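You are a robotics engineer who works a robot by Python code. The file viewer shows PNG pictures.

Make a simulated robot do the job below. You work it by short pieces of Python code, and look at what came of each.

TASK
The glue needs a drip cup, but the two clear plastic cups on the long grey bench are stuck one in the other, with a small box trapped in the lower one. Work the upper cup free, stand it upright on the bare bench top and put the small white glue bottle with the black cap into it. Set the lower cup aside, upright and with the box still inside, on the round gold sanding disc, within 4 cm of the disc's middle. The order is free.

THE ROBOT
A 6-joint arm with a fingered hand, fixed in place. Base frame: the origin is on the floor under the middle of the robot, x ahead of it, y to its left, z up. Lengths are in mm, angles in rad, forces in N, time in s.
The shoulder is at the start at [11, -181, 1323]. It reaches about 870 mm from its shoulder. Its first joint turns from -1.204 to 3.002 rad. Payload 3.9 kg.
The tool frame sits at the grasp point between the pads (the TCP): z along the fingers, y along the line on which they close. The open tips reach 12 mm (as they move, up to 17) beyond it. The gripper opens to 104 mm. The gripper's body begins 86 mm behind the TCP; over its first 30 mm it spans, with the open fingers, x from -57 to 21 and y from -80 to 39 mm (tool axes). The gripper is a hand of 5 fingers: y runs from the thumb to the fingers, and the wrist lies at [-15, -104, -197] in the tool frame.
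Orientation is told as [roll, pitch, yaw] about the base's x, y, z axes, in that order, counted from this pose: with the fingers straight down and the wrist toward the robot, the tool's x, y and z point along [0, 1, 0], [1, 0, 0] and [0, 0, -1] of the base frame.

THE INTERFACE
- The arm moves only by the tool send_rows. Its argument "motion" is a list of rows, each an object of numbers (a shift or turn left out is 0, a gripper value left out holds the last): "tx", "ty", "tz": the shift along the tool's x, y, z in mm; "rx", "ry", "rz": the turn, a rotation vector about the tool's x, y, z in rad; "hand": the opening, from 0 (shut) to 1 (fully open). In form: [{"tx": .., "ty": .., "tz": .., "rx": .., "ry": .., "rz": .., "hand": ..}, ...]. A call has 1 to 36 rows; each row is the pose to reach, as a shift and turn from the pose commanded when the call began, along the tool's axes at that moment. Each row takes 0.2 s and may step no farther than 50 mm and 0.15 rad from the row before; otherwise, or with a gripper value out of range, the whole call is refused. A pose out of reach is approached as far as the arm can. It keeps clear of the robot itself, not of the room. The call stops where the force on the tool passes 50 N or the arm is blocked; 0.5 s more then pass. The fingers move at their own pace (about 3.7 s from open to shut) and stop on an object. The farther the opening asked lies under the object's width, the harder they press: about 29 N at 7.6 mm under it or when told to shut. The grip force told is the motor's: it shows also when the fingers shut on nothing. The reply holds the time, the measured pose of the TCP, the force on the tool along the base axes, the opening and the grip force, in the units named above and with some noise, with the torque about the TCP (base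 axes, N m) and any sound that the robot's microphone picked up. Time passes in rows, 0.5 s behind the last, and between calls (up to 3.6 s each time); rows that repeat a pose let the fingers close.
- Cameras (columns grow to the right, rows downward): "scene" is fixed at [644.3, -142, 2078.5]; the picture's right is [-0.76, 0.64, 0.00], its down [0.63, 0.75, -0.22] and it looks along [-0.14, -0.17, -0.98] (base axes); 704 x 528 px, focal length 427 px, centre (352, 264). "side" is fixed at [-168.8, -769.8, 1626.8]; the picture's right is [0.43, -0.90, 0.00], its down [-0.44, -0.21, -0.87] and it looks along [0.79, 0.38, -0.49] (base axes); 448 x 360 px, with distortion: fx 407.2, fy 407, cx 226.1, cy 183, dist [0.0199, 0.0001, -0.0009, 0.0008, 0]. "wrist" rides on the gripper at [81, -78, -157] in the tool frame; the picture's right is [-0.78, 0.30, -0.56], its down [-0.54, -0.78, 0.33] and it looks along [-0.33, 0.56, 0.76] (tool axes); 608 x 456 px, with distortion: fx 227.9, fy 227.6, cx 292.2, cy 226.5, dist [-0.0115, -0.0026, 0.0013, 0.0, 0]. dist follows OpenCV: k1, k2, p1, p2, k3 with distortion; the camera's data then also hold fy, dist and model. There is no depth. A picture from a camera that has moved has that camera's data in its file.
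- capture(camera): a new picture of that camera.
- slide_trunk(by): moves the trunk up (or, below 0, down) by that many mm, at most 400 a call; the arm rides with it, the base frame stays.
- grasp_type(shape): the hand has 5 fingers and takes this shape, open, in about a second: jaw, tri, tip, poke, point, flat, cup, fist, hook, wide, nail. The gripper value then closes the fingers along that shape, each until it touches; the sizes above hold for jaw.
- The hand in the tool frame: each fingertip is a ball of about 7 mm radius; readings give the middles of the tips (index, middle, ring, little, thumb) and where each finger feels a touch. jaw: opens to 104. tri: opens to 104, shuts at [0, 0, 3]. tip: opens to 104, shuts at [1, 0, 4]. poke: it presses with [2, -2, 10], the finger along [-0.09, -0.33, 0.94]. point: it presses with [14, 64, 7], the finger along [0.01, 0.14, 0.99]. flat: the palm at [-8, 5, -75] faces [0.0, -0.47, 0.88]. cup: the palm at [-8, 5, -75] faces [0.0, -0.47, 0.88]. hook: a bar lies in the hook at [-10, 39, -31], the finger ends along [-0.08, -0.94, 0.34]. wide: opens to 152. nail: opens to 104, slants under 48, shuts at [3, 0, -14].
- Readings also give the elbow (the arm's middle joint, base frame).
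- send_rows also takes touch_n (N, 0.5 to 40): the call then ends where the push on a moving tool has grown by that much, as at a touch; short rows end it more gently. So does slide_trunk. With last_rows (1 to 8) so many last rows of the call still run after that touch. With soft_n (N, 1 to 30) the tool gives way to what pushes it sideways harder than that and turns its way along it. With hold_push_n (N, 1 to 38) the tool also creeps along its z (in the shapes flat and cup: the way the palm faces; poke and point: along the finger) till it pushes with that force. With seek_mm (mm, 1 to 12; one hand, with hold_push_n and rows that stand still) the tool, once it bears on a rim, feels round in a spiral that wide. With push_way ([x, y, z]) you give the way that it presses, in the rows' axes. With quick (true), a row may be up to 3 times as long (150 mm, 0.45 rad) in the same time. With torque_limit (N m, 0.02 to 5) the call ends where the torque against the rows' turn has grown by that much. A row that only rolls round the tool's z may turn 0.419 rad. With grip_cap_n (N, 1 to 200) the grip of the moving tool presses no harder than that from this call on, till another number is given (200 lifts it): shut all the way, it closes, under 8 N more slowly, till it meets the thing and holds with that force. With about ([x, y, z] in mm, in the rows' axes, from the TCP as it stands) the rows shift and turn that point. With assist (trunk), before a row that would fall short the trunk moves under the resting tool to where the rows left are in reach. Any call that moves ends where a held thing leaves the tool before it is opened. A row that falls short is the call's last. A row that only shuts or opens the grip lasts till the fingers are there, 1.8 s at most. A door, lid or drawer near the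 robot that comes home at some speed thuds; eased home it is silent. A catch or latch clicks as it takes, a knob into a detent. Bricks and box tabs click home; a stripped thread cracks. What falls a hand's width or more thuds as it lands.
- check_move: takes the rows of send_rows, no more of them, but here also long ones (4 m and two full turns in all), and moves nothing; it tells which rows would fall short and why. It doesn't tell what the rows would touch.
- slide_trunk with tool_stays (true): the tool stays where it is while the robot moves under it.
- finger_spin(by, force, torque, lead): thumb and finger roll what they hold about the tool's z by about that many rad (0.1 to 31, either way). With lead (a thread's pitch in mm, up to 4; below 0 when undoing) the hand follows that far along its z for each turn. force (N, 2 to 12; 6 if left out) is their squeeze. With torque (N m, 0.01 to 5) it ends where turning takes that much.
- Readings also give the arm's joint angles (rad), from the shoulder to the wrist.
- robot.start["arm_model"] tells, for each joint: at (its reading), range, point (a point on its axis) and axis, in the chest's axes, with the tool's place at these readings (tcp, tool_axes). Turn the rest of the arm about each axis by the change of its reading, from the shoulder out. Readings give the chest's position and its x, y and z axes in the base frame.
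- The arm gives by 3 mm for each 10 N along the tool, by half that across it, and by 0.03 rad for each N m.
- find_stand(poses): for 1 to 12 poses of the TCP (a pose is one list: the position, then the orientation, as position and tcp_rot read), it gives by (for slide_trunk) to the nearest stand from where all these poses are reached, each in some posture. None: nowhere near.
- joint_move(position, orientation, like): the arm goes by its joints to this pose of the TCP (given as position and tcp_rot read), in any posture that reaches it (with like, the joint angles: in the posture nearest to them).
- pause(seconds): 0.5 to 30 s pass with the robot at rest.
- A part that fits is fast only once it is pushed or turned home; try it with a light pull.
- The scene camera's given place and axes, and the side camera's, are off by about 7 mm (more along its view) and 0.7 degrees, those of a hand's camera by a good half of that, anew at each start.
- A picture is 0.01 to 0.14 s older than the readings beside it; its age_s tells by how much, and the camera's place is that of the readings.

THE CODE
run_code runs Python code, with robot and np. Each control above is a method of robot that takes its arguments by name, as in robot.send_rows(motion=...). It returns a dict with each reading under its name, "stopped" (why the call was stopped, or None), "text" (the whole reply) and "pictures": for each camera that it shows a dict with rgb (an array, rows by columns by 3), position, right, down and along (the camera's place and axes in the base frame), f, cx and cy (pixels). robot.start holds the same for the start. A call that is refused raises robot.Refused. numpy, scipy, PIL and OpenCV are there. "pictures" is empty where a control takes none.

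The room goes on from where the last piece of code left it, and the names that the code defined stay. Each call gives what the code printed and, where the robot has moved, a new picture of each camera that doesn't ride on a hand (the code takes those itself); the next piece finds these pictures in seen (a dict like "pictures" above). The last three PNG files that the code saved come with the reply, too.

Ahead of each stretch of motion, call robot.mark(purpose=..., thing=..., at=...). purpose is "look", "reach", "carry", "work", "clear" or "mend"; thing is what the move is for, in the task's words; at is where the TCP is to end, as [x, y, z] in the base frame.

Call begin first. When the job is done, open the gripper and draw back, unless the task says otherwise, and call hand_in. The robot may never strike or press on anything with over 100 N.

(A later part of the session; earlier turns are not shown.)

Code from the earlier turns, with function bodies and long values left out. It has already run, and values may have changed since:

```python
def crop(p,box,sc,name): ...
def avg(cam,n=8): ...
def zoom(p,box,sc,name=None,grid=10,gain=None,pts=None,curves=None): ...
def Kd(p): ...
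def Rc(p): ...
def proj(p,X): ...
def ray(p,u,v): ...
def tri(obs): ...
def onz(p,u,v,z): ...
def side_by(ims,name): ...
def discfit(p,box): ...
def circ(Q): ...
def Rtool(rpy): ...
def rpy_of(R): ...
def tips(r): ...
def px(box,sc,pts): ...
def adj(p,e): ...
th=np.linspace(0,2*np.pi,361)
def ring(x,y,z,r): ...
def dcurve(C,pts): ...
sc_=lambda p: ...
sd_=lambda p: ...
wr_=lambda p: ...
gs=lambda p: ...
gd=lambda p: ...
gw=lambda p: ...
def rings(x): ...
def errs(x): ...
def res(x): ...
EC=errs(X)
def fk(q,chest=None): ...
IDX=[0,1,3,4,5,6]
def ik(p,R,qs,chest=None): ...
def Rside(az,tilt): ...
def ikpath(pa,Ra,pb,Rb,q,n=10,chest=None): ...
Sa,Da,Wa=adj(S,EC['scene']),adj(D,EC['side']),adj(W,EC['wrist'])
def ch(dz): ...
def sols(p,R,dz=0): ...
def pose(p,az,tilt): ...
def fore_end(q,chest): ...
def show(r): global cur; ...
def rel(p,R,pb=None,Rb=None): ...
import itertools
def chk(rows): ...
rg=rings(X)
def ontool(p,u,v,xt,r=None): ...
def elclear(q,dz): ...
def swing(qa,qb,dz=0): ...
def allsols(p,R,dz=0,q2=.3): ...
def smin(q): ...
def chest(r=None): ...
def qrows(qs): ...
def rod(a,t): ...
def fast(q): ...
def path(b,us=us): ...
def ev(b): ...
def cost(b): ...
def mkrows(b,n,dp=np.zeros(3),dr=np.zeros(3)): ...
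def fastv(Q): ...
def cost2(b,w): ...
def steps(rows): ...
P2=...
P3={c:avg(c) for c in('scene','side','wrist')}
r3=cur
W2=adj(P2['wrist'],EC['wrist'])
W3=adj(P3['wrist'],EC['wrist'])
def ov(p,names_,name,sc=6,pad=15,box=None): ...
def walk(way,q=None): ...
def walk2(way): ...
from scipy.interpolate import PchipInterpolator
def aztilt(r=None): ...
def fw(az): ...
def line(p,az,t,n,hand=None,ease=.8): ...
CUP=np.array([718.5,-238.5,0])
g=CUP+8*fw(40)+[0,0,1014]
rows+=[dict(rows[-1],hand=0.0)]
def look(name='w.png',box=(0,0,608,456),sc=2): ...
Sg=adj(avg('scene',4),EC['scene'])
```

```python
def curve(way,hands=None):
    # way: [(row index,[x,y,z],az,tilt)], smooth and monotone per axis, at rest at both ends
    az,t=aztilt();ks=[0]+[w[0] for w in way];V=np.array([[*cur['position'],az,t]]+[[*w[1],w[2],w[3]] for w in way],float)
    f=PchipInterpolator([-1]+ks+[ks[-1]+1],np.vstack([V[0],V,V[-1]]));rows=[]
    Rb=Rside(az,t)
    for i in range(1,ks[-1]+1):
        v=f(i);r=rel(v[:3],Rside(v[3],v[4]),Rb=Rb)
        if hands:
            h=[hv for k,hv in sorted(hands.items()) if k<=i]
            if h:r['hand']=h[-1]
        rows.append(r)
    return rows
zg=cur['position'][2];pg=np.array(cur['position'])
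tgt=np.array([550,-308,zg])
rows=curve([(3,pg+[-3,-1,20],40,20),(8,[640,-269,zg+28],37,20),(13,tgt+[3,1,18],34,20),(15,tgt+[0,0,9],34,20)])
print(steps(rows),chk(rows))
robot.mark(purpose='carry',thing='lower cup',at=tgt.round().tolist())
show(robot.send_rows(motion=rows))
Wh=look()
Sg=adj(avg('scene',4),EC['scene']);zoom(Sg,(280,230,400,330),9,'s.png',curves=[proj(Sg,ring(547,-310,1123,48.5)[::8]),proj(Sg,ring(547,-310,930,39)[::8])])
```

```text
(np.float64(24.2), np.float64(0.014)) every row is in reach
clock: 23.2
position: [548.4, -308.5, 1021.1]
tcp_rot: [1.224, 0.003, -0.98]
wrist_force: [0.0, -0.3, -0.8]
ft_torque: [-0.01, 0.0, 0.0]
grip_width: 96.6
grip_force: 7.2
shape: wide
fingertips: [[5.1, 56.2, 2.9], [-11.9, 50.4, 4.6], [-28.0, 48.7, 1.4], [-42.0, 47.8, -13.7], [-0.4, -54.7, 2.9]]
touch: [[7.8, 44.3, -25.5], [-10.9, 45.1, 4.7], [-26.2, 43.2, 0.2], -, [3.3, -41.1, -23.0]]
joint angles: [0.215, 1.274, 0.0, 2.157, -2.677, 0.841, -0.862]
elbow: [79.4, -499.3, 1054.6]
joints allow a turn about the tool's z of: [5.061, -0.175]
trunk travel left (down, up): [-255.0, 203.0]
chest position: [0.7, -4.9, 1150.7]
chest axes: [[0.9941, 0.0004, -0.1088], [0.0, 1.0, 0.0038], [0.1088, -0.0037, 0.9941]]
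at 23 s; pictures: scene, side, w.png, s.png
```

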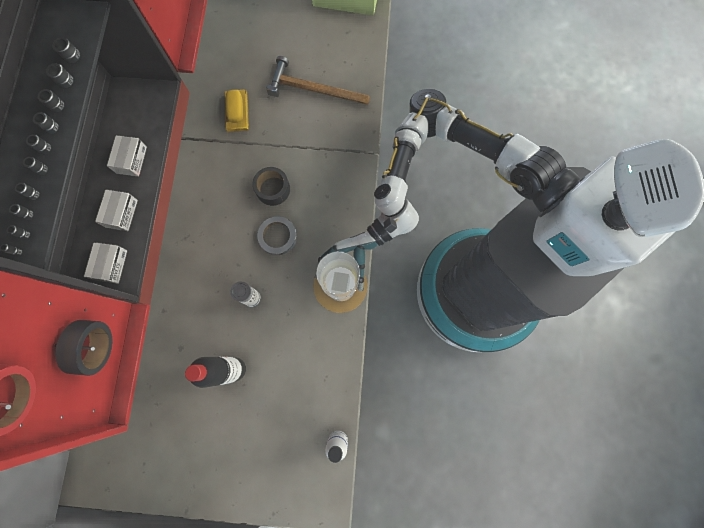

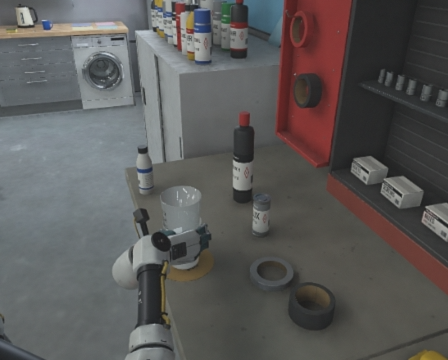

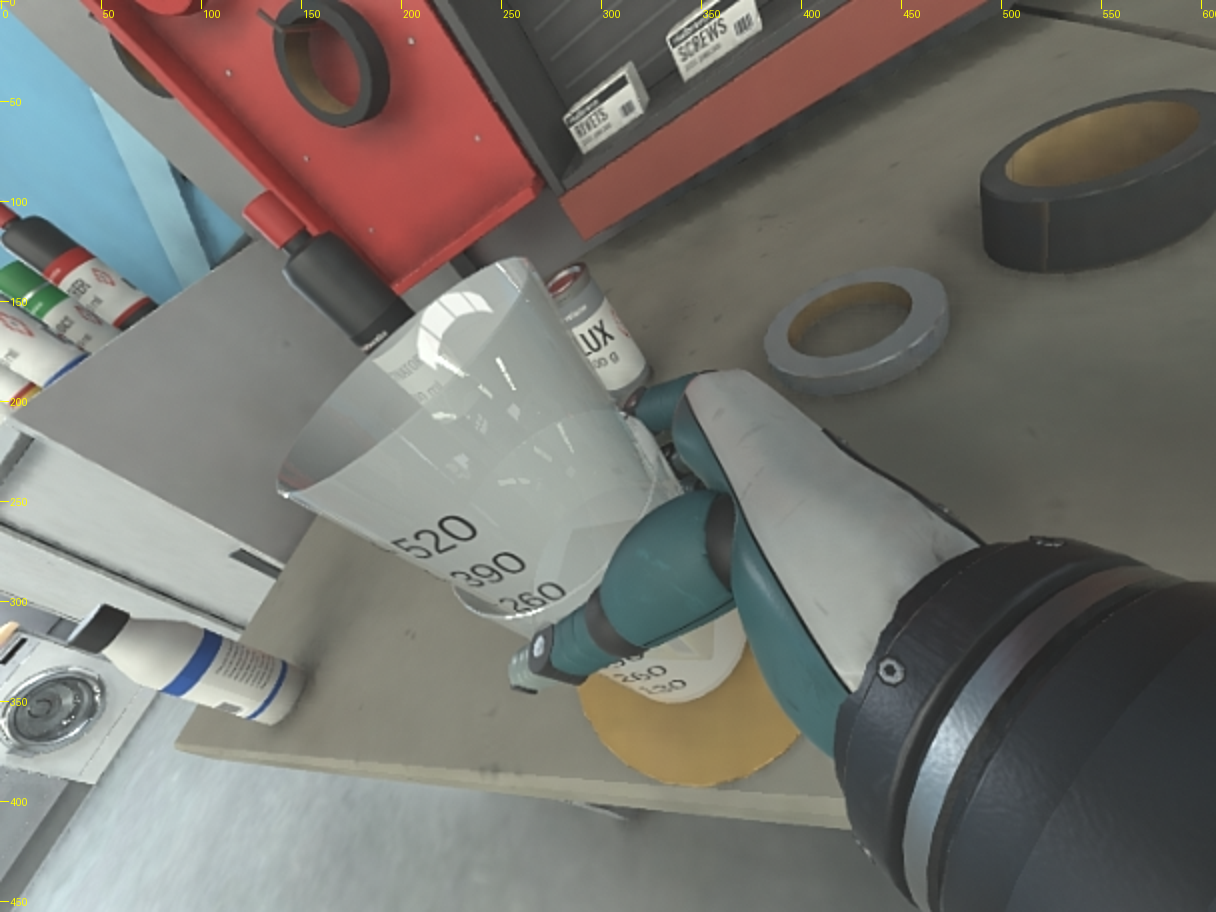

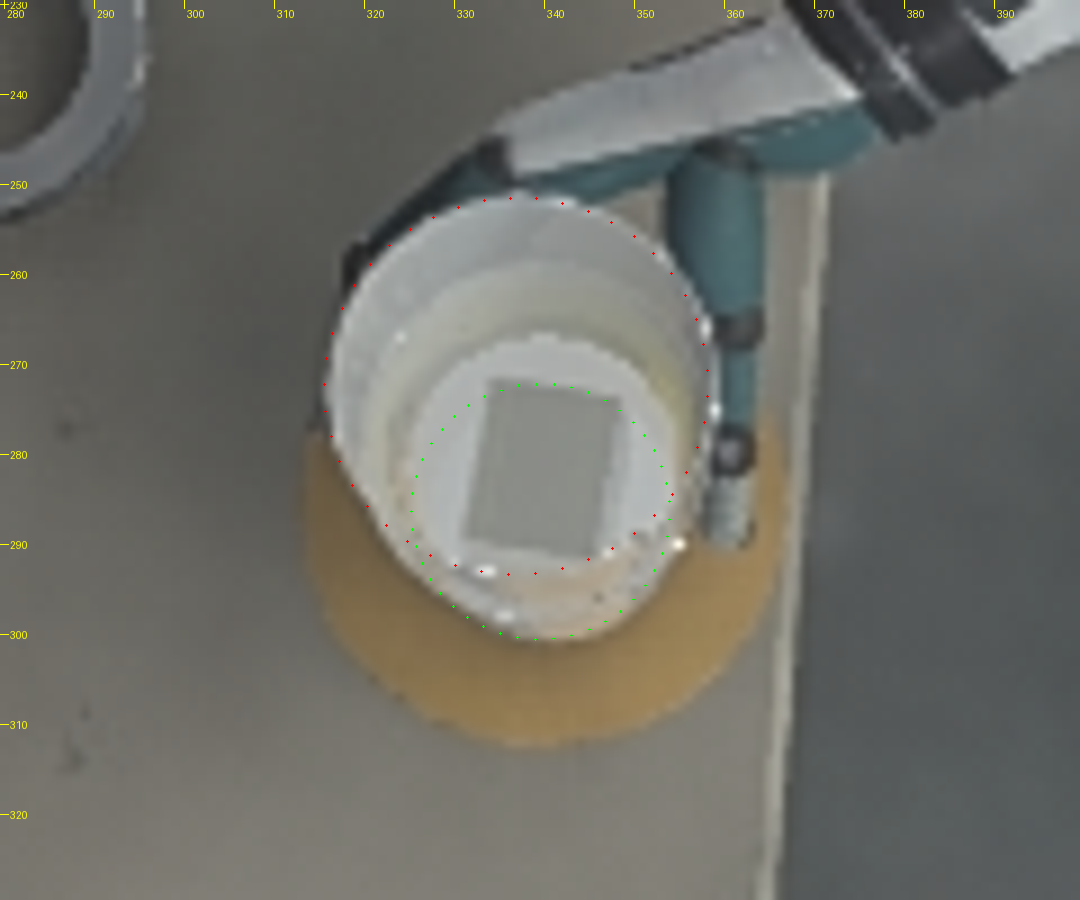

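```python
def shift(dv,n,hand=None):
    R=Rtool(cur['tcp_rot']);t=R.T@np.array(dv,float)
    rows=[dict(zip(('tx','ty','tz','rx','ry','rz'),map(float,np.r_[t*(i+1)/n,0,0,0]))) for i in range(n)]
    if hand is not None:
        for r in rows:r['hand']=hand
    return rows
robot.mark(purpose='carry',thing='lower cup',at=[548,-308,1013])
show(robot.send_rows(motion=shift([0,0,-9.5],5),touch_n=2.5))
```

```text
clock: 24.9
position: [548.8, -307.6, 1014.4]
tcp_rot: [1.224, 0.001, -0.98]
wrist_force: [0.1, -0.2, -0.2]
ft_torque: [-0.02, -0.05, -0.03]
grip_width: 96.6
grip_force: 8.2
shape: wide
fingertips: [[6.3, 58.4, 2.0], [-9.9, 49.2, 5.9], [-27.8, 49.2, 0.2], [-43.2, 47.9, -14.2], [-0.4, -54.7, 2.9]]
touch: [[9.1, 44.1, -25.1], [-10.1, 45.1, 4.9], [-27.0, 43.0, 1.2], -, [3.0, -40.9, -22.6]]
joint angles: [0.202, 1.262, 0.0, 2.154, -2.695, 0.834, -0.862]
elbow: [76.3, -497.5, 1047.3]
joints allow a turn about the tool's z of: [5.061, -0.175]
trunk travel left (down, up): [-255.0, 202.0]
chest position: [0.4, -4.8, 1150.7]
chest axes: [[0.9941, 0.0004, -0.1086], [0.0, 1.0, 0.0037], [0.1086, -0.0036, 0.9941]]
stopped in row 5: the force on the tool changed by as much as was asked; the commanded pose now lies on the row's line, as far along as the tool got
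at 25 s; pictures: scene, side
```

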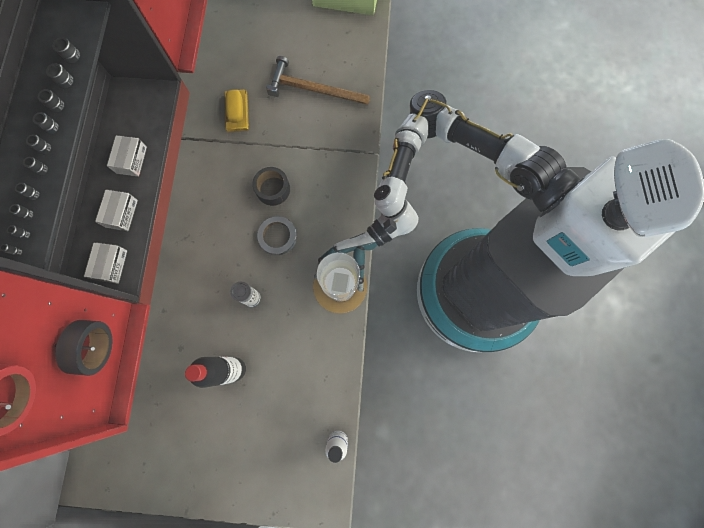

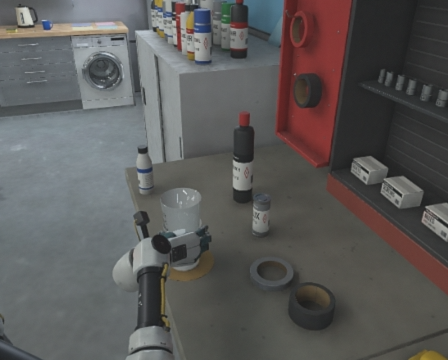

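```python
pg=np.array(cur['position'])
robot.mark(purpose='clear',thing='lower cup',at=pg.round().tolist())
show(robot.send_rows(motion=[dict(hand=.86)]))
g=np.array([*cur['position'][:2],1091.])
robot.mark(purpose='reach',thing='upper cup',at=g.round().tolist())
az,t=aztilt();rows=line(g,az,t,5,hand=.86);rows+=[dict(rows[-1],hand=0.0)]
show(robot.send_rows(motion=rows,grip_cap_n=8))
Wu=look()
Dg=adj(avg('side',4),EC['side']);zoom(Dg,(130,170,240,290),8,'s.png')
```

```text
clock: 26.6
position: [548.9, -307.5, 1014.4]
tcp_rot: [1.224, 0.003, -0.98]
wrist_force: [0.6, -0.1, -0.3]
mean force: [-0.15, -0.15, 0.04]
ft_torque: [-0.01, -0.01, -0.03]
grip_width: 130.7
grip_force: 0.0
shape: wide
fingertips: [[5.7, 71.5, -6.1], [-10.9, 72.1, -4.3], [-28.0, 73.3, -8.5], [-42.9, 68.5, -28.1], [0.1, -73.5, -5.9]]
joint angles: [0.202, 1.262, 0.0, 2.154, -2.693, 0.834, -0.862]
elbow: [79.3, -498.9, 1051.0]
joints allow a turn about the tool's z of: [5.061, -0.175]
trunk travel left (down, up): [-255.0, 202.0]
chest position: [0.5, -4.9, 1150.7]
chest axes: [[0.9941, 0.0004, -0.1087], [0.0, 1.0, 0.0037], [0.1087, -0.0037, 0.9941]]
clock: 31.6
position: [549.4, -307.9, 1091.1]
tcp_rot: [1.225, -0.002, -0.979]
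wrist_force: [0.1, -0.1, -0.2]
ft_torque: [0.03, 0.04, -0.02]
grip_width: 93.8
grip_force: 8.1
shape: wide
fingertips: [[5.9, 49.0, 4.1], [-11.1, 45.7, 4.2], [-28.3, 44.9, 0.0], [-43.3, 57.3, -20.1], [0.4, -56.7, 2.4]]
touch: [[6.3, 43.2, 4.3], [-11.0, 42.3, 4.6], [-27.1, 40.5, 1.3], -, [3.7, -43.6, -21.7]]
joint angles: [0.414, 1.302, 0.0, 2.145, -2.477, 0.953, -0.986]
elbow: [94.9, -498.3, 1074.3]
joints allow a turn about the tool's z of: [4.887, -0.349]
trunk travel left (down, up): [-255.0, 202.0]
chest position: [0.5, -4.9, 1150.7]
chest axes: [[0.9941, 0.0004, -0.1086], [0.0, 1.0, 0.0037], [0.1086, -0.0037, 0.9941]]
at 32 s; pictures: scene, side, w.png, s.png
```

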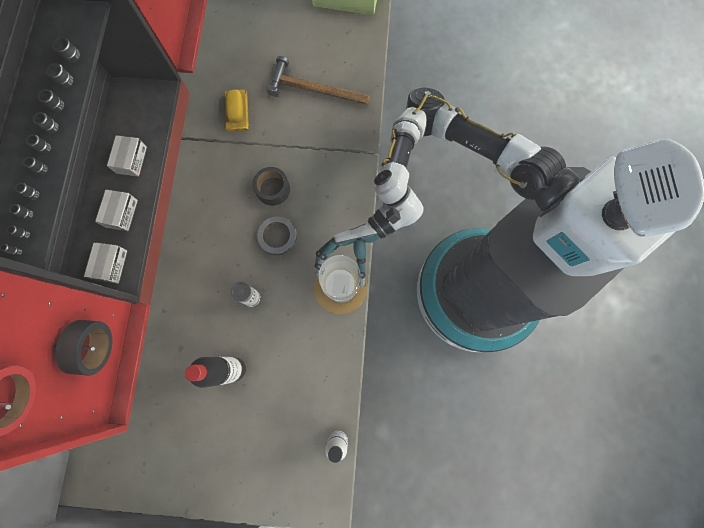

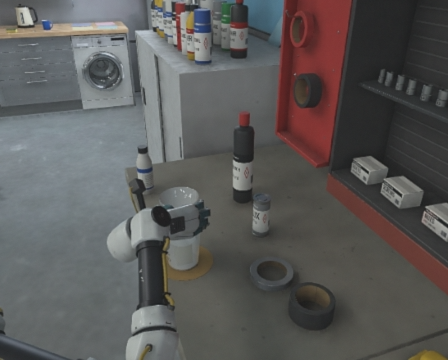

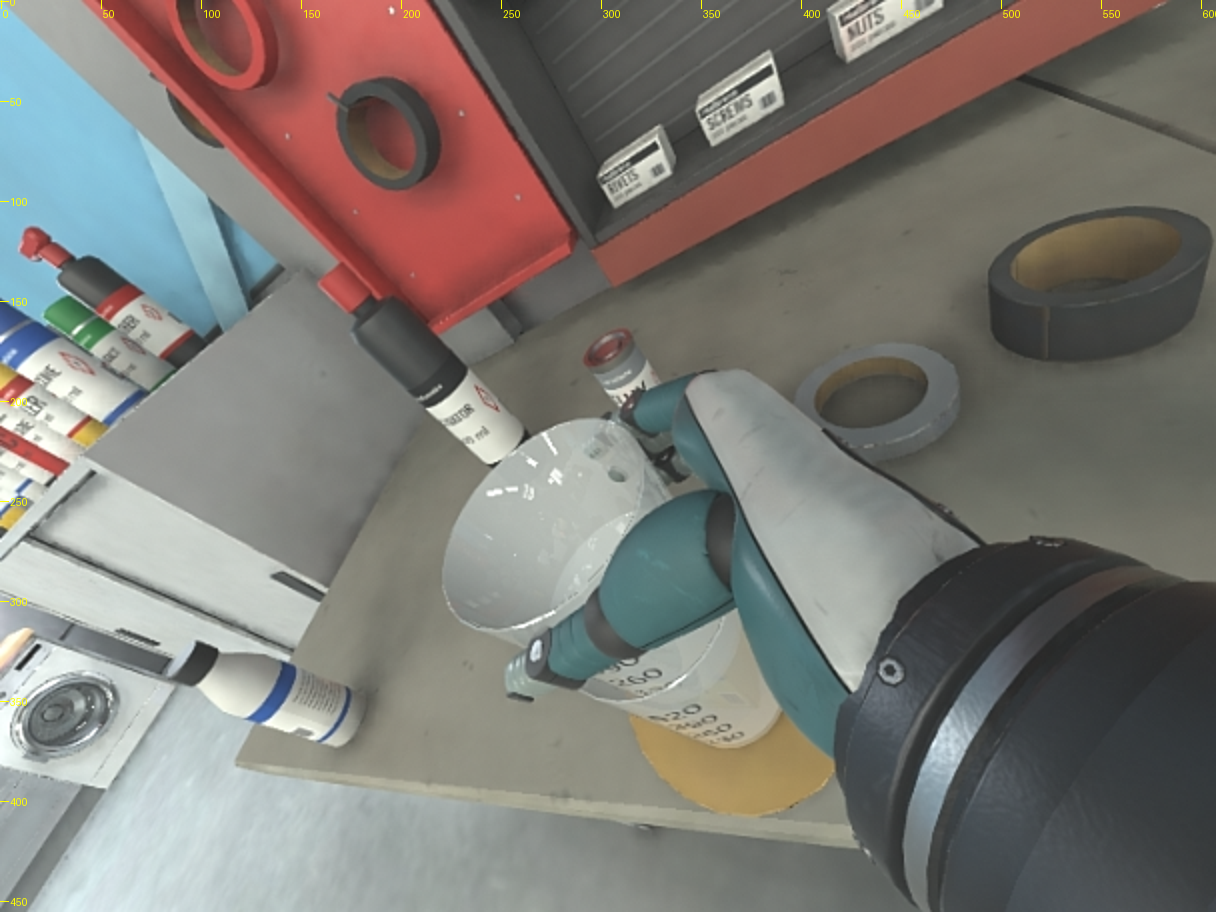

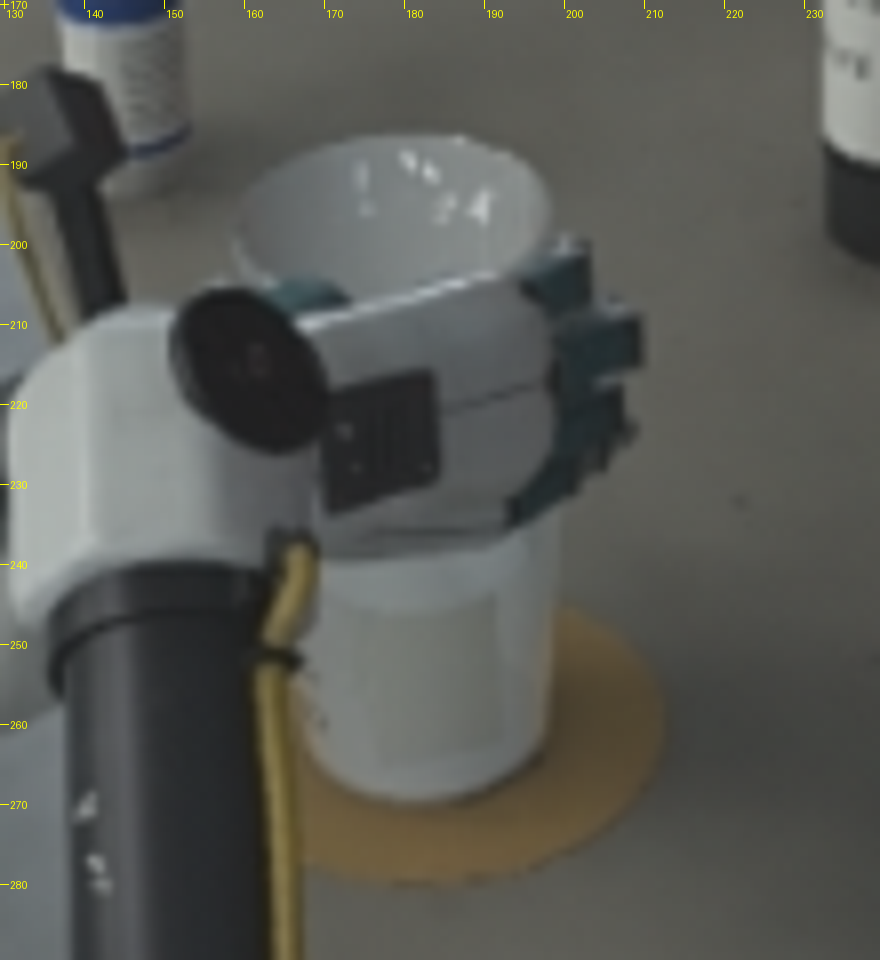

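```python
robot.mark(purpose='work',thing='upper cup',at=[549,-308,1160])
show(robot.send_rows(motion=shift([0,0,15],4)))
Wu2=look()
Dg2=adj(avg('side',6),EC['side']);side_by([zoom(Dg,(150,170,225,290),8,gain=1),zoom(Dg2,(150,170,225,290),8,gain=1)],'s.png')
```

```text
clock: 32.9
position: [550.1, -307.1, 1105.8]
tcp_rot: [1.225, -0.002, -0.979]
wrist_force: [0.6, -0.2, -0.1]
ft_torque: [0.0, 0.01, 0.0]
grip_width: 87.2
grip_force: 7.9
shape: wide
fingertips: [[6.5, 47.9, 5.2], [-10.9, 44.6, 5.0], [-28.3, 44.9, 0.0], [-43.3, 57.3, -20.1], [-0.8, -57.0, 1.4]]
touch: [[5.7, 42.5, 4.7], [-11.5, 39.8, 4.9], [-27.6, 39.0, 0.6], -, [0.9, -49.4, -3.8]]
joint angles: [0.461, 1.299, 0.0, 2.14, -2.436, 0.984, -1.019]
elbow: [99.0, -501.4, 1075.8]
joints allow a turn about the tool's z of: [4.887, -0.349]
trunk travel left (down, up): [-255.0, 202.0]
chest position: [0.6, -4.9, 1150.7]
chest axes: [[0.9941, 0.0004, -0.1087], [0.0, 1.0, 0.0037], [0.1087, -0.0037, 0.9941]]
at 33 s; pictures: scene, side, w.png, s.png
```

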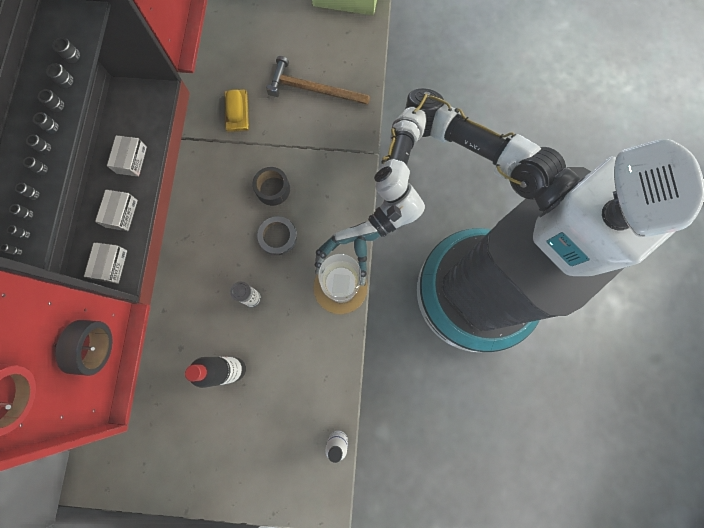

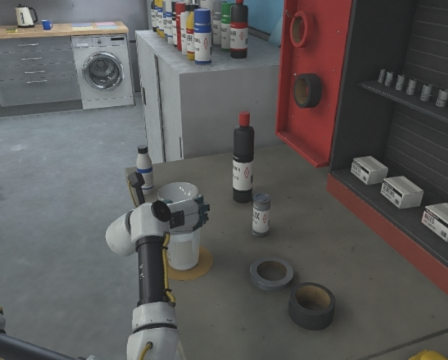

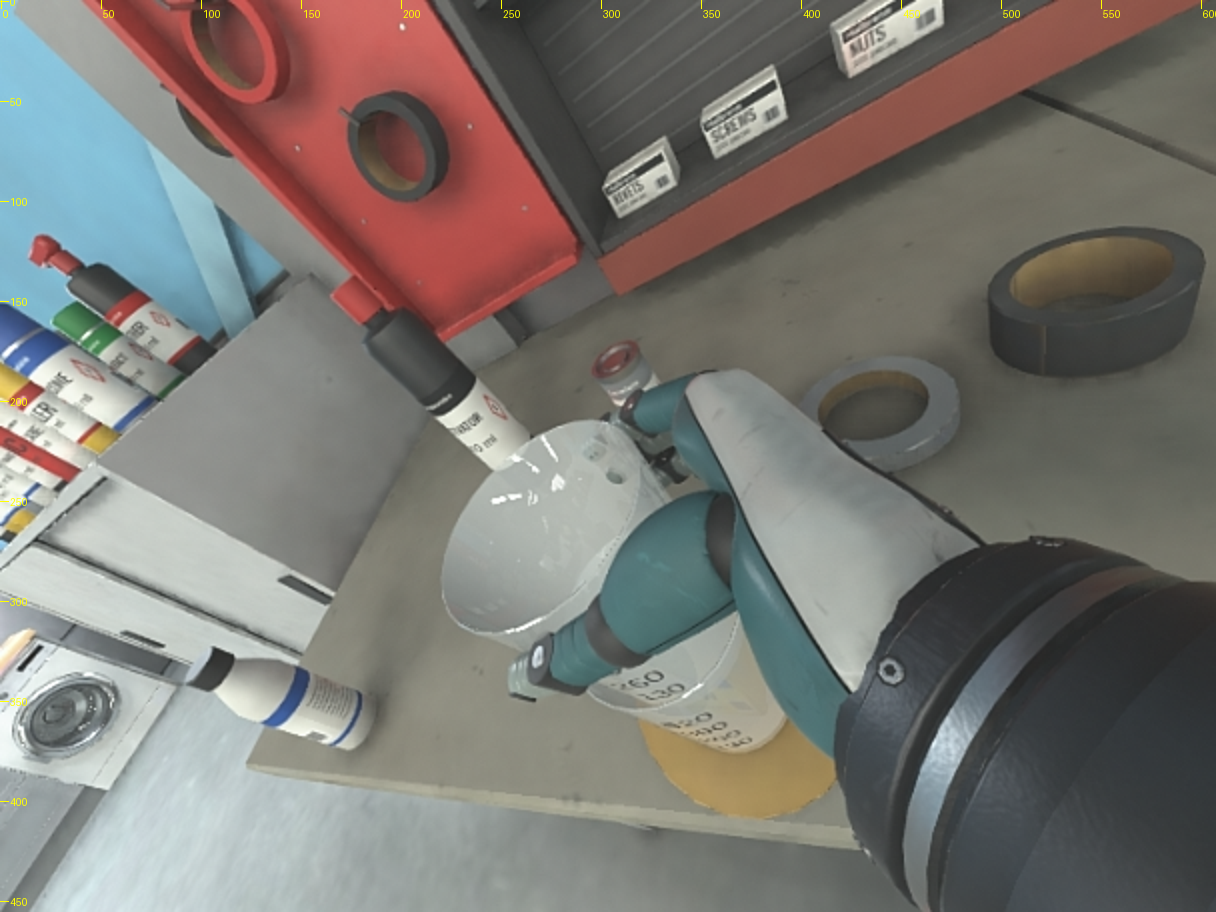

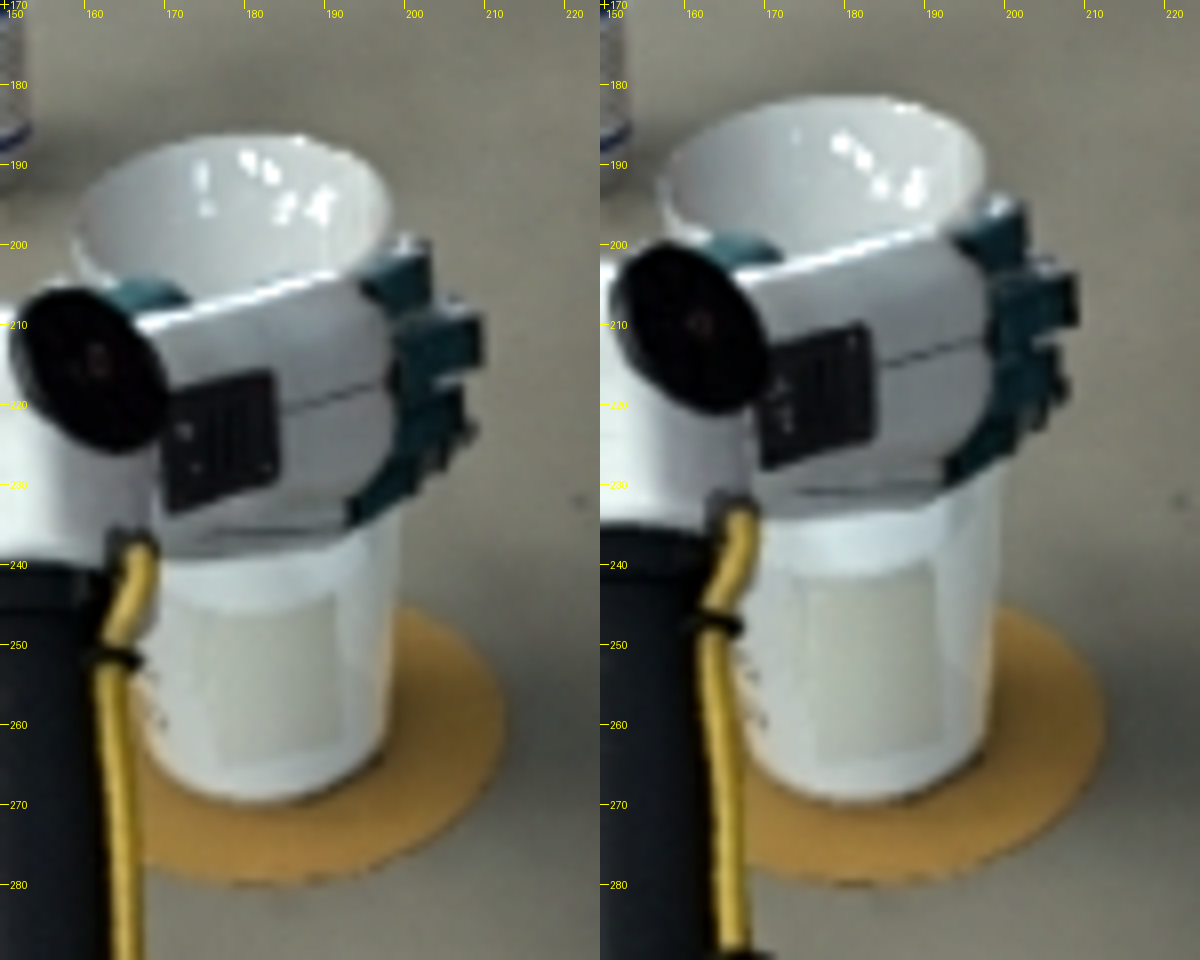

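```python
HAND=[([-12,0,-90],14),([12,25,-80],12),([-45,20,-85],13),([-45,-15,-108],14),([-40,-45,-125],16),([10,-27,-98],15),([5,-46,-57],11),([2,-62,-28],10),([0,-75,-6],8),([6,73,-6],8),([-11,73,-5],8),([-28,74,-8],8),([-43,69,-26],8),([-43,50,-15],8),([-47,50,-55],9),([-10,68,-45],9),([-15,-58,-137],32),([81,-78,-157],25)]
def spheres(q,chs,of=np.zeros(3),hand=HAND):
    p,R,pts=fk(q,chs);fe=fore_end(q,chs);w=pts[5];j5=pts[4];d=(j5-fe)/206
    L=[(p+R@np.array(c),r) for c,r in hand]+[(w,44),((w+pts[6])/2,38),(pts[6],34),(fe,42),(fe+(fe-w)/62*15,36),(fe+d*40,38)]+[(fe+d*k,30) for k in(70,95,120,145,170)]+[(fe+d*k,42) for k in(200,240)]+[(pts[3],62)]
    return np.array([c for c,r in L])+of,np.array([r for c,r in L],float)
def drawsph(p,C,Rr):
    out=[]
    for c,r in zip(C,Rr):
        v=c-p['position'];v/=np.linalg.norm(v);a=np.cross(v,[0,.3,1]);a/=np.linalg.norm(a);b=np.cross(v,a)
        out.append(proj(p,c+r*(np.outer(np.cos(th[::10]),a)+np.outer(np.sin(th[::10]),b))))
    return out
q3=np.array(r3['joint angles']);of3=np.array(r3['position'])-fk(q3,chest(r3))[0];C,Rr=spheres(q3,chest(r3),of3)
S3=adj(P3['scene'],EC['scene']);D3=adj(P3['side'],EC['side'])
zoom(S3,(265,135,455,320),6,'a.png',curves=drawsph(S3,C,Rr));zoom(D3,(115,185,250,360),6,'b.png',curves=drawsph(D3,C,Rr))
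S4=adj(avg('scene',6),EC['scene']);zoom(S4,(305,240,380,320),13,'c.png',gain=1)
```

```text
at 33 s; pictures: a.png, b.png, c.png
```

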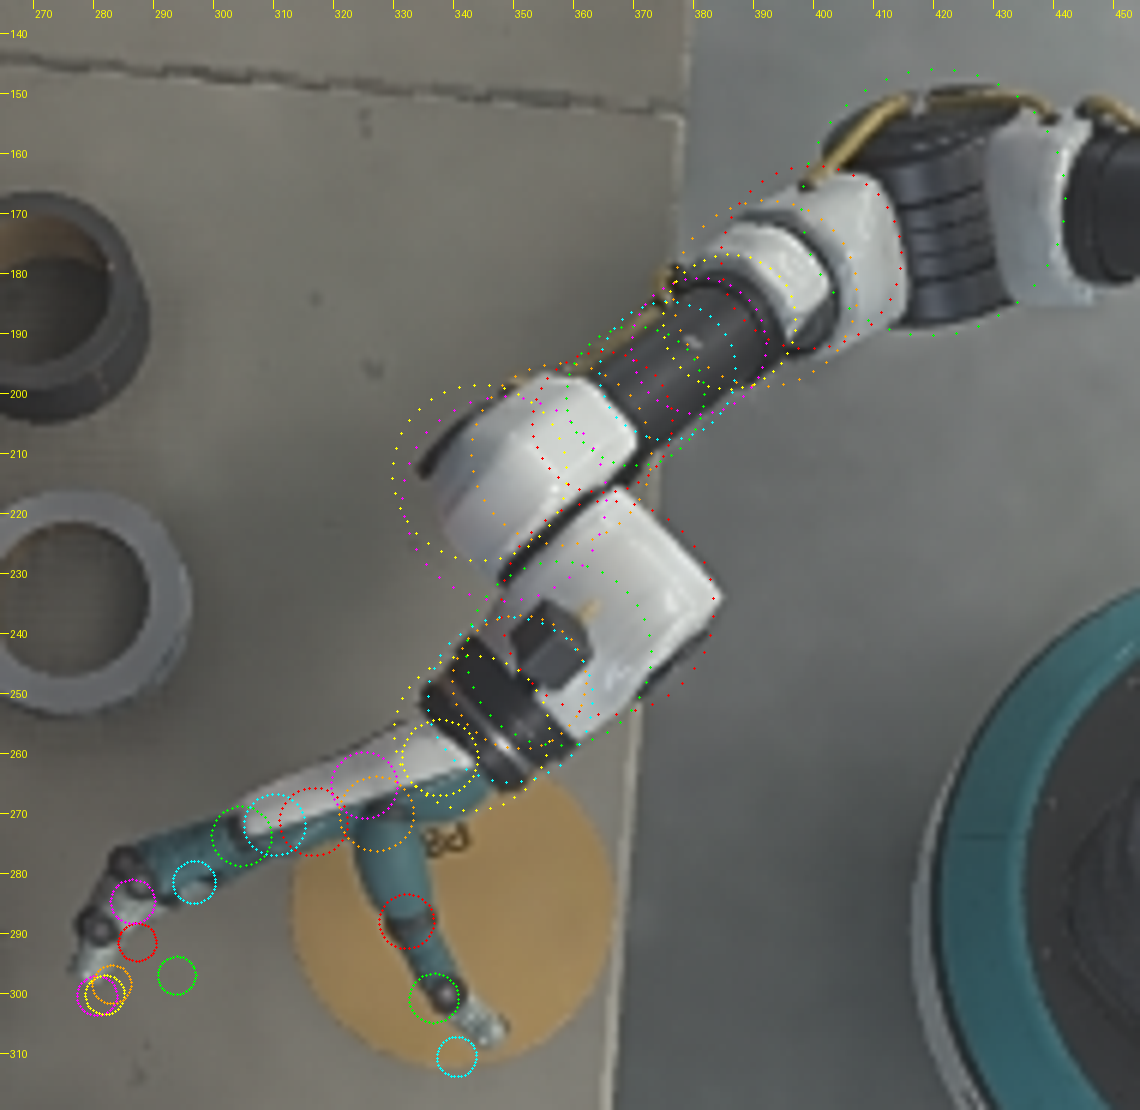

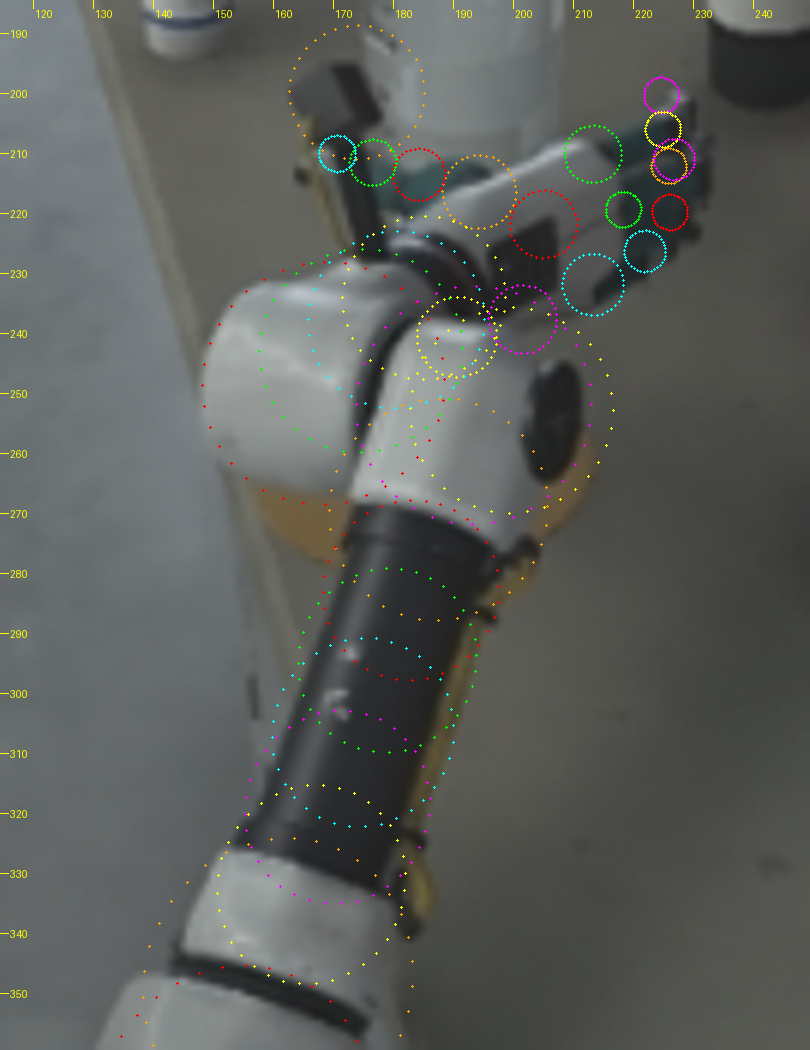

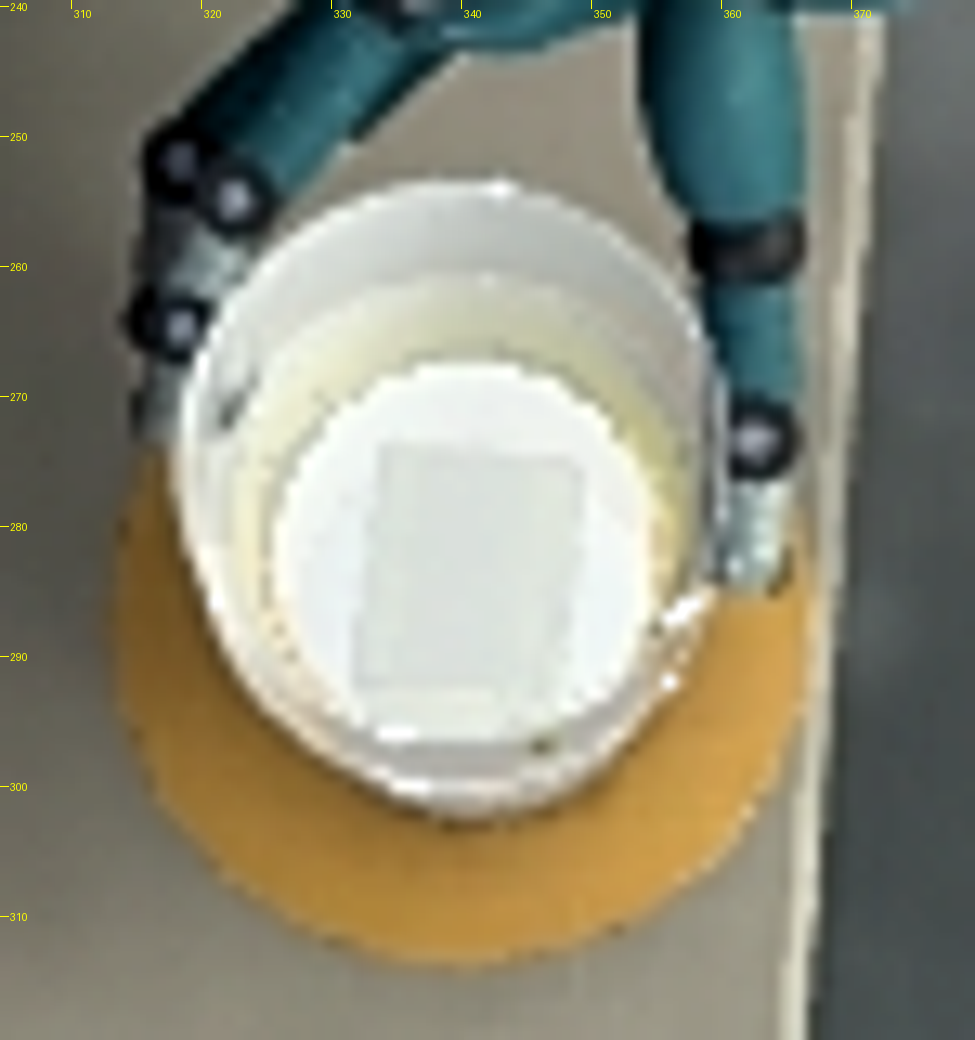

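```python
def cyl(C,Rr,o):
    x,y,r,top=o;h=np.hypot(C[:,0]-x,C[:,1]-y)-r;v=C[:,2]-top
    return (np.where((h>0)&(v>0),np.hypot(h,v),np.maximum(h,v))-Rr).min()
def edge(x,y): return (x-494)*.711-(y+253)*.703
def bench(C,Rr):
    h=-edge(C[:,0],C[:,1]);v=C[:,2]-921;return (np.where((h>0)&(v>0),np.hypot(h,v),np.maximum(h,v))-Rr).min()
OB=dict(low=(549,-307,49,1043),glue=(803,-10,25,1089),blk=(896,-321,31,1215),flux=(746,-443,24,1040))
OF=np.array([0,-4,-1.])
def conf(p,az,t,seed=[.8,.3,0,1.3,-2.6,.8,-2]):
    q,e=ik(np.array(p,float)-OF,Rside(az,t),seed,chest());return q,e,spheres(q,chest(),OF)
GG={}
for az,t in itertools.product((55,62,70),(30,38)):
    q,e,sp=conf([803,-10,1078],az,t,[1.2,0,0,.8,-2.6,.8,-2.4]);GG[az,t]=sp;print(az,t,q.round(2),round(e,1),round(cyl(*sp,OB['low'])))
out=[]
for x,y in itertools.product(range(660,841,20),range(-200,-89,15)):
    if edge(x,y)<65:continue
    for az in(30,34,38,42,46,50):
        q,e,sp=conf([x,y,1018],az,20)
        if e<.1 and q[4]>-2.82:break
    c=[cyl(*sp,OB[k]) for k in OB]
    g=cyl(*GG[62,38],(x,y,49,1042))
    out.append((round(min(c+[g])),x,y,az,round(edge(x,y)),np.round(c),round(g),round(bench(*sp)),q[IDX].round(2)))
out.sort(key=lambda o:-o[0])
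for o_ in out[:16]:print(o_)
```

```text
55 30 [ 1.21 -0.04  0.    0.97 -2.86  0.94 -2.17] 8.4 72
55 38 [ 1.3  -0.03  0.    0.87 -2.86  1.02 -2.25] 20.0 72
62 30 [ 1.25 -0.02  0.    0.9  -2.75  0.94 -2.3 ] 0.0 64
62 38 [ 1.32 -0.04  0.    0.84 -2.86  1.03 -2.31] 0.0 75
70 30 [ 1.31  0.01  0.    0.72 -2.53  0.91 -2.53] 0.0 50
70 38 [ 1.38 -0.    0.    0.68 -2.67  0.99 -2.52] 0.0 63
(3, 840, -95, 46, 135, array([ 13.,   9., 111., 177.]), 3, 54, array([ 1.12,  0.06,  0.85, -2.82,  0.59, -2.08]))
(2, 680, -170, 42, 74, array([  2., 175., 155., 166.]), 64, 52, array([ 0.65,  0.33,  1.77, -2.8 ,  1.  , -1.76]))
(0, 840, -110, 46, 145, array([  0.,  23.,  97., 165.]), 3, 53, array([ 1.12,  0.09,  0.85, -2.77,  0.59, -2.11]))
(-1, 820, -95, 50, 121, array([ -1.,  27., 117., 173.]), 3, 49, array([ 1.06,  0.09,  0.95, -2.69,  0.66, -2.18]))
(-4, 680, -185, 42, 84, array([ -4., 183., 148., 152.]), 70, 44, array([ 0.65,  0.37,  1.76, -2.75,  0.98, -1.76]))
(-6, 660, -185, 42, 70, array([ -6., 200., 167., 159.]), 71, 49, array([ 0.6 ,  0.41,  1.84, -2.75,  1.01, -1.71]))
(-7, 820, -110, 46, 131, array([ -7.,  33., 103., 174.]), 3, 48, array([ 1.04,  0.09,  1.01, -2.8 ,  0.67, -2.06]))
(-8, 800, -95, 50, 106, array([ -8.,  43., 125., 182.]), 3, 48, array([ 0.99,  0.09,  1.1 , -2.72,  0.72, -2.13]))
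(-11, 700, -170, 42, 88, array([-11., 158., 138., 162.]), 59, 47, array([ 0.69,  0.3 ,  1.69, -2.8 ,  0.97, -1.8 ]))
(-12, 800, -110, 46, 117, array([-12.,  47., 113., 185.]), 4, 48, array([ 0.97,  0.1 ,  1.15, -2.82,  0.74, -2.02]))
(-12, 840, -125, 46, 156, array([-12.,  37.,  82., 153.]), 7, 49, array([ 1.12,  0.11,  0.84, -2.72,  0.59, -2.15]))
(-13, 700, -185, 42, 99, array([-13., 167., 131., 147.]), 65, 39, array([ 0.69,  0.34,  1.67, -2.76,  0.95, -1.8 ]))
(-14, 700, -140, 46, 67, array([-14., 148., 155., 192.]), 51, 54, array([ 0.7 ,  0.24,  1.66, -2.77,  0.96, -1.88]))
(-14, 780, -95, 50, 92, array([-14.,  61., 134., 193.]), 6, 49, array([ 0.92,  0.1 ,  1.23, -2.74,  0.78, -2.08]))
(-16, 720, -170, 42, 102, array([-16., 142., 121., 159.]), 52, 42, array([ 0.74,  0.28,  1.6 , -2.8 ,  0.93, -1.83]))
(-17, 700, -200, 42, 109, array([-17., 176., 124., 133.]), 73, 32, array([ 0.69,  0.39,  1.65, -2.71,  0.93, -1.8 ]))
at 33 s; pictures: none, as the robot has not moved
```

```python
print('tape',onz(Sa,276.5,235,941),onz(Sa,270,183,965),onz(Sa,296.5,235,941))
OB['tape']=(*onz(Sa,276.5,235,941)[:2],57,945);OB['tape2']=(*onz(Sa,270,183,965)[:2],55,972)
out=[]
for x,y in itertools.product(range(640,821,20),range(-440,-199,20)):
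    cc=min(np.hypot(x-o[0],y-o[1])-o[2]-49 for o in OB.values())
    if cc<20:continue
    sd_q=[.7,.5,0,1.4,-2.5,.8,-1.8];bb=None
    for az in(35,45,55,65,75,85):
        q,e,sp=conf([x,y,1018],az,20,sd_q)
        if e>.1 or q[4]<-2.82 or q[6]<-2.9:continue
        sd_q=q;c=[cyl(*sp,OB[k]) for k in OB];b=bench(*sp);g=cyl(*GG[62,30],(x,y,49,1042))
        o_=(round(min(c+[g,b])),x,y,az,round(cc),np.round(c),round(g),round(b),q[IDX].round(2),round(fast(q)[2],2))
        if bb is None or o_[0]>bb[0]:bb=o_
    if bb:out.append(bb)
out.sort(key=lambda o:-o[0])
for o_ in out[:16]:print(o_)
```

```text
tape [ 589.028 -531.019  941.   ] [ 511.199 -653.009  965.   ] [ 546.841 -495.261  941.   ]
(19, 760, -280, 65, 62, array([ 21., 236.,  33.,  32.,  30., 130.]), 102, 19, array([ 1.05,  0.46,  0.75, -1.81,  0.9 , -2.9 ]), np.float64(0.23))
(15, 660, -400, 35, 23, array([ 15., 350., 203.,  19.,  40., 116.]), 152, 30, array([ 0.55,  0.91,  1.5 , -2.27,  0.67, -1.78]), np.float64(0.22))
(12, 740, -300, 65, 70, array([ 33., 262.,  53.,  19.,  26., 105.]), 101, 12, array([ 0.99,  0.52,  0.83, -1.77,  0.93, -2.87]), np.float64(0.25))
(11, 780, -300, 55, 38, array([ 11., 233.,  24.,  17.,  37., 134.]), 124, 18, array([ 1.04,  0.46,  0.79, -1.95,  0.76, -2.73]), np.float64(0.21))
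(10, 640, -400, 65, 32, array([ 13., 399., 183.,  10.,  45.,  18.]), 152, 11, array([ 0.71,  0.83,  1.05, -1.4 ,  0.97, -2.88]), np.float64(0.28))
(9, 740, -280, 65, 81, array([ 15., 245.,  53.,  37.,  32., 122.]), 91, 9, array([ 0.97,  0.49,  0.89, -1.81,  0.91, -2.81]), np.float64(0.26))
(7, 660, -380, 35, 34, array([  7., 332., 192.,  15.,  46., 132.]), 136, 29, array([ 0.55,  0.88,  1.56, -2.35,  0.71, -1.71]), np.float64(0.24))
(7, 680, -340, 45, 37, array([  7., 301., 143.,  14.,  71., 113.]), 107, 11, array([ 0.64,  0.74,  1.42, -2.13,  0.73, -2.09]), np.float64(0.24))
(7, 720, -320, 65, 53, array([ 44., 289.,  77.,   9.,  26.,  81.]), 105, 7, array([ 0.94,  0.58,  0.89, -1.71,  0.95, -2.85]), np.float64(0.26))
(6, 760, -300, 55, 58, array([  6., 241.,  43.,  22.,  40., 126.]), 112, 9, array([ 0.96,  0.49,  0.93, -1.97,  0.78, -2.64]), np.float64(0.23))
(5, 740, -320, 55, 50, array([ 21., 267.,  69.,   6.,  38., 102.]), 113, 5, array([ 0.9 ,  0.56,  1.  , -1.91,  0.8 , -2.62]), np.float64(0.25))
(5, 760, -260, 65, 69, array([  5., 218.,  37.,  52.,  40., 147.]), 94, 15, array([ 1.03,  0.44,  0.81, -1.86,  0.89, -2.84]), np.float64(0.24))
(4, 700, -340, 45, 40, array([  7., 290., 125.,   4.,  77., 110.]), 112, 8, array([ 0.71,  0.69,  1.33, -2.14,  0.73, -2.16]), np.float64(0.24))
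(4, 700, -260, 75, 60, array([  9., 241.,  92.,  63.,  30., 115.]), 68, 4, array([ 0.92,  0.52,  0.96, -1.69,  1.06, -2.89]), np.float64(0.29))
(4, 720, -300, 65, 72, array([ 26., 272.,  73.,  28.,  30.,  98.]), 93, 4, array([ 0.91,  0.55,  0.96, -1.76,  0.93, -2.8 ]), np.float64(0.27))
(4, 760, -320, 55, 51, array([ 24., 259.,  51.,   4.,  33., 109.]), 123, 11, array([ 0.98,  0.52,  0.87, -1.91,  0.79, -2.7 ]), np.float64(0.23))
at 33 s; pictures: none, as the robot has not moved
```

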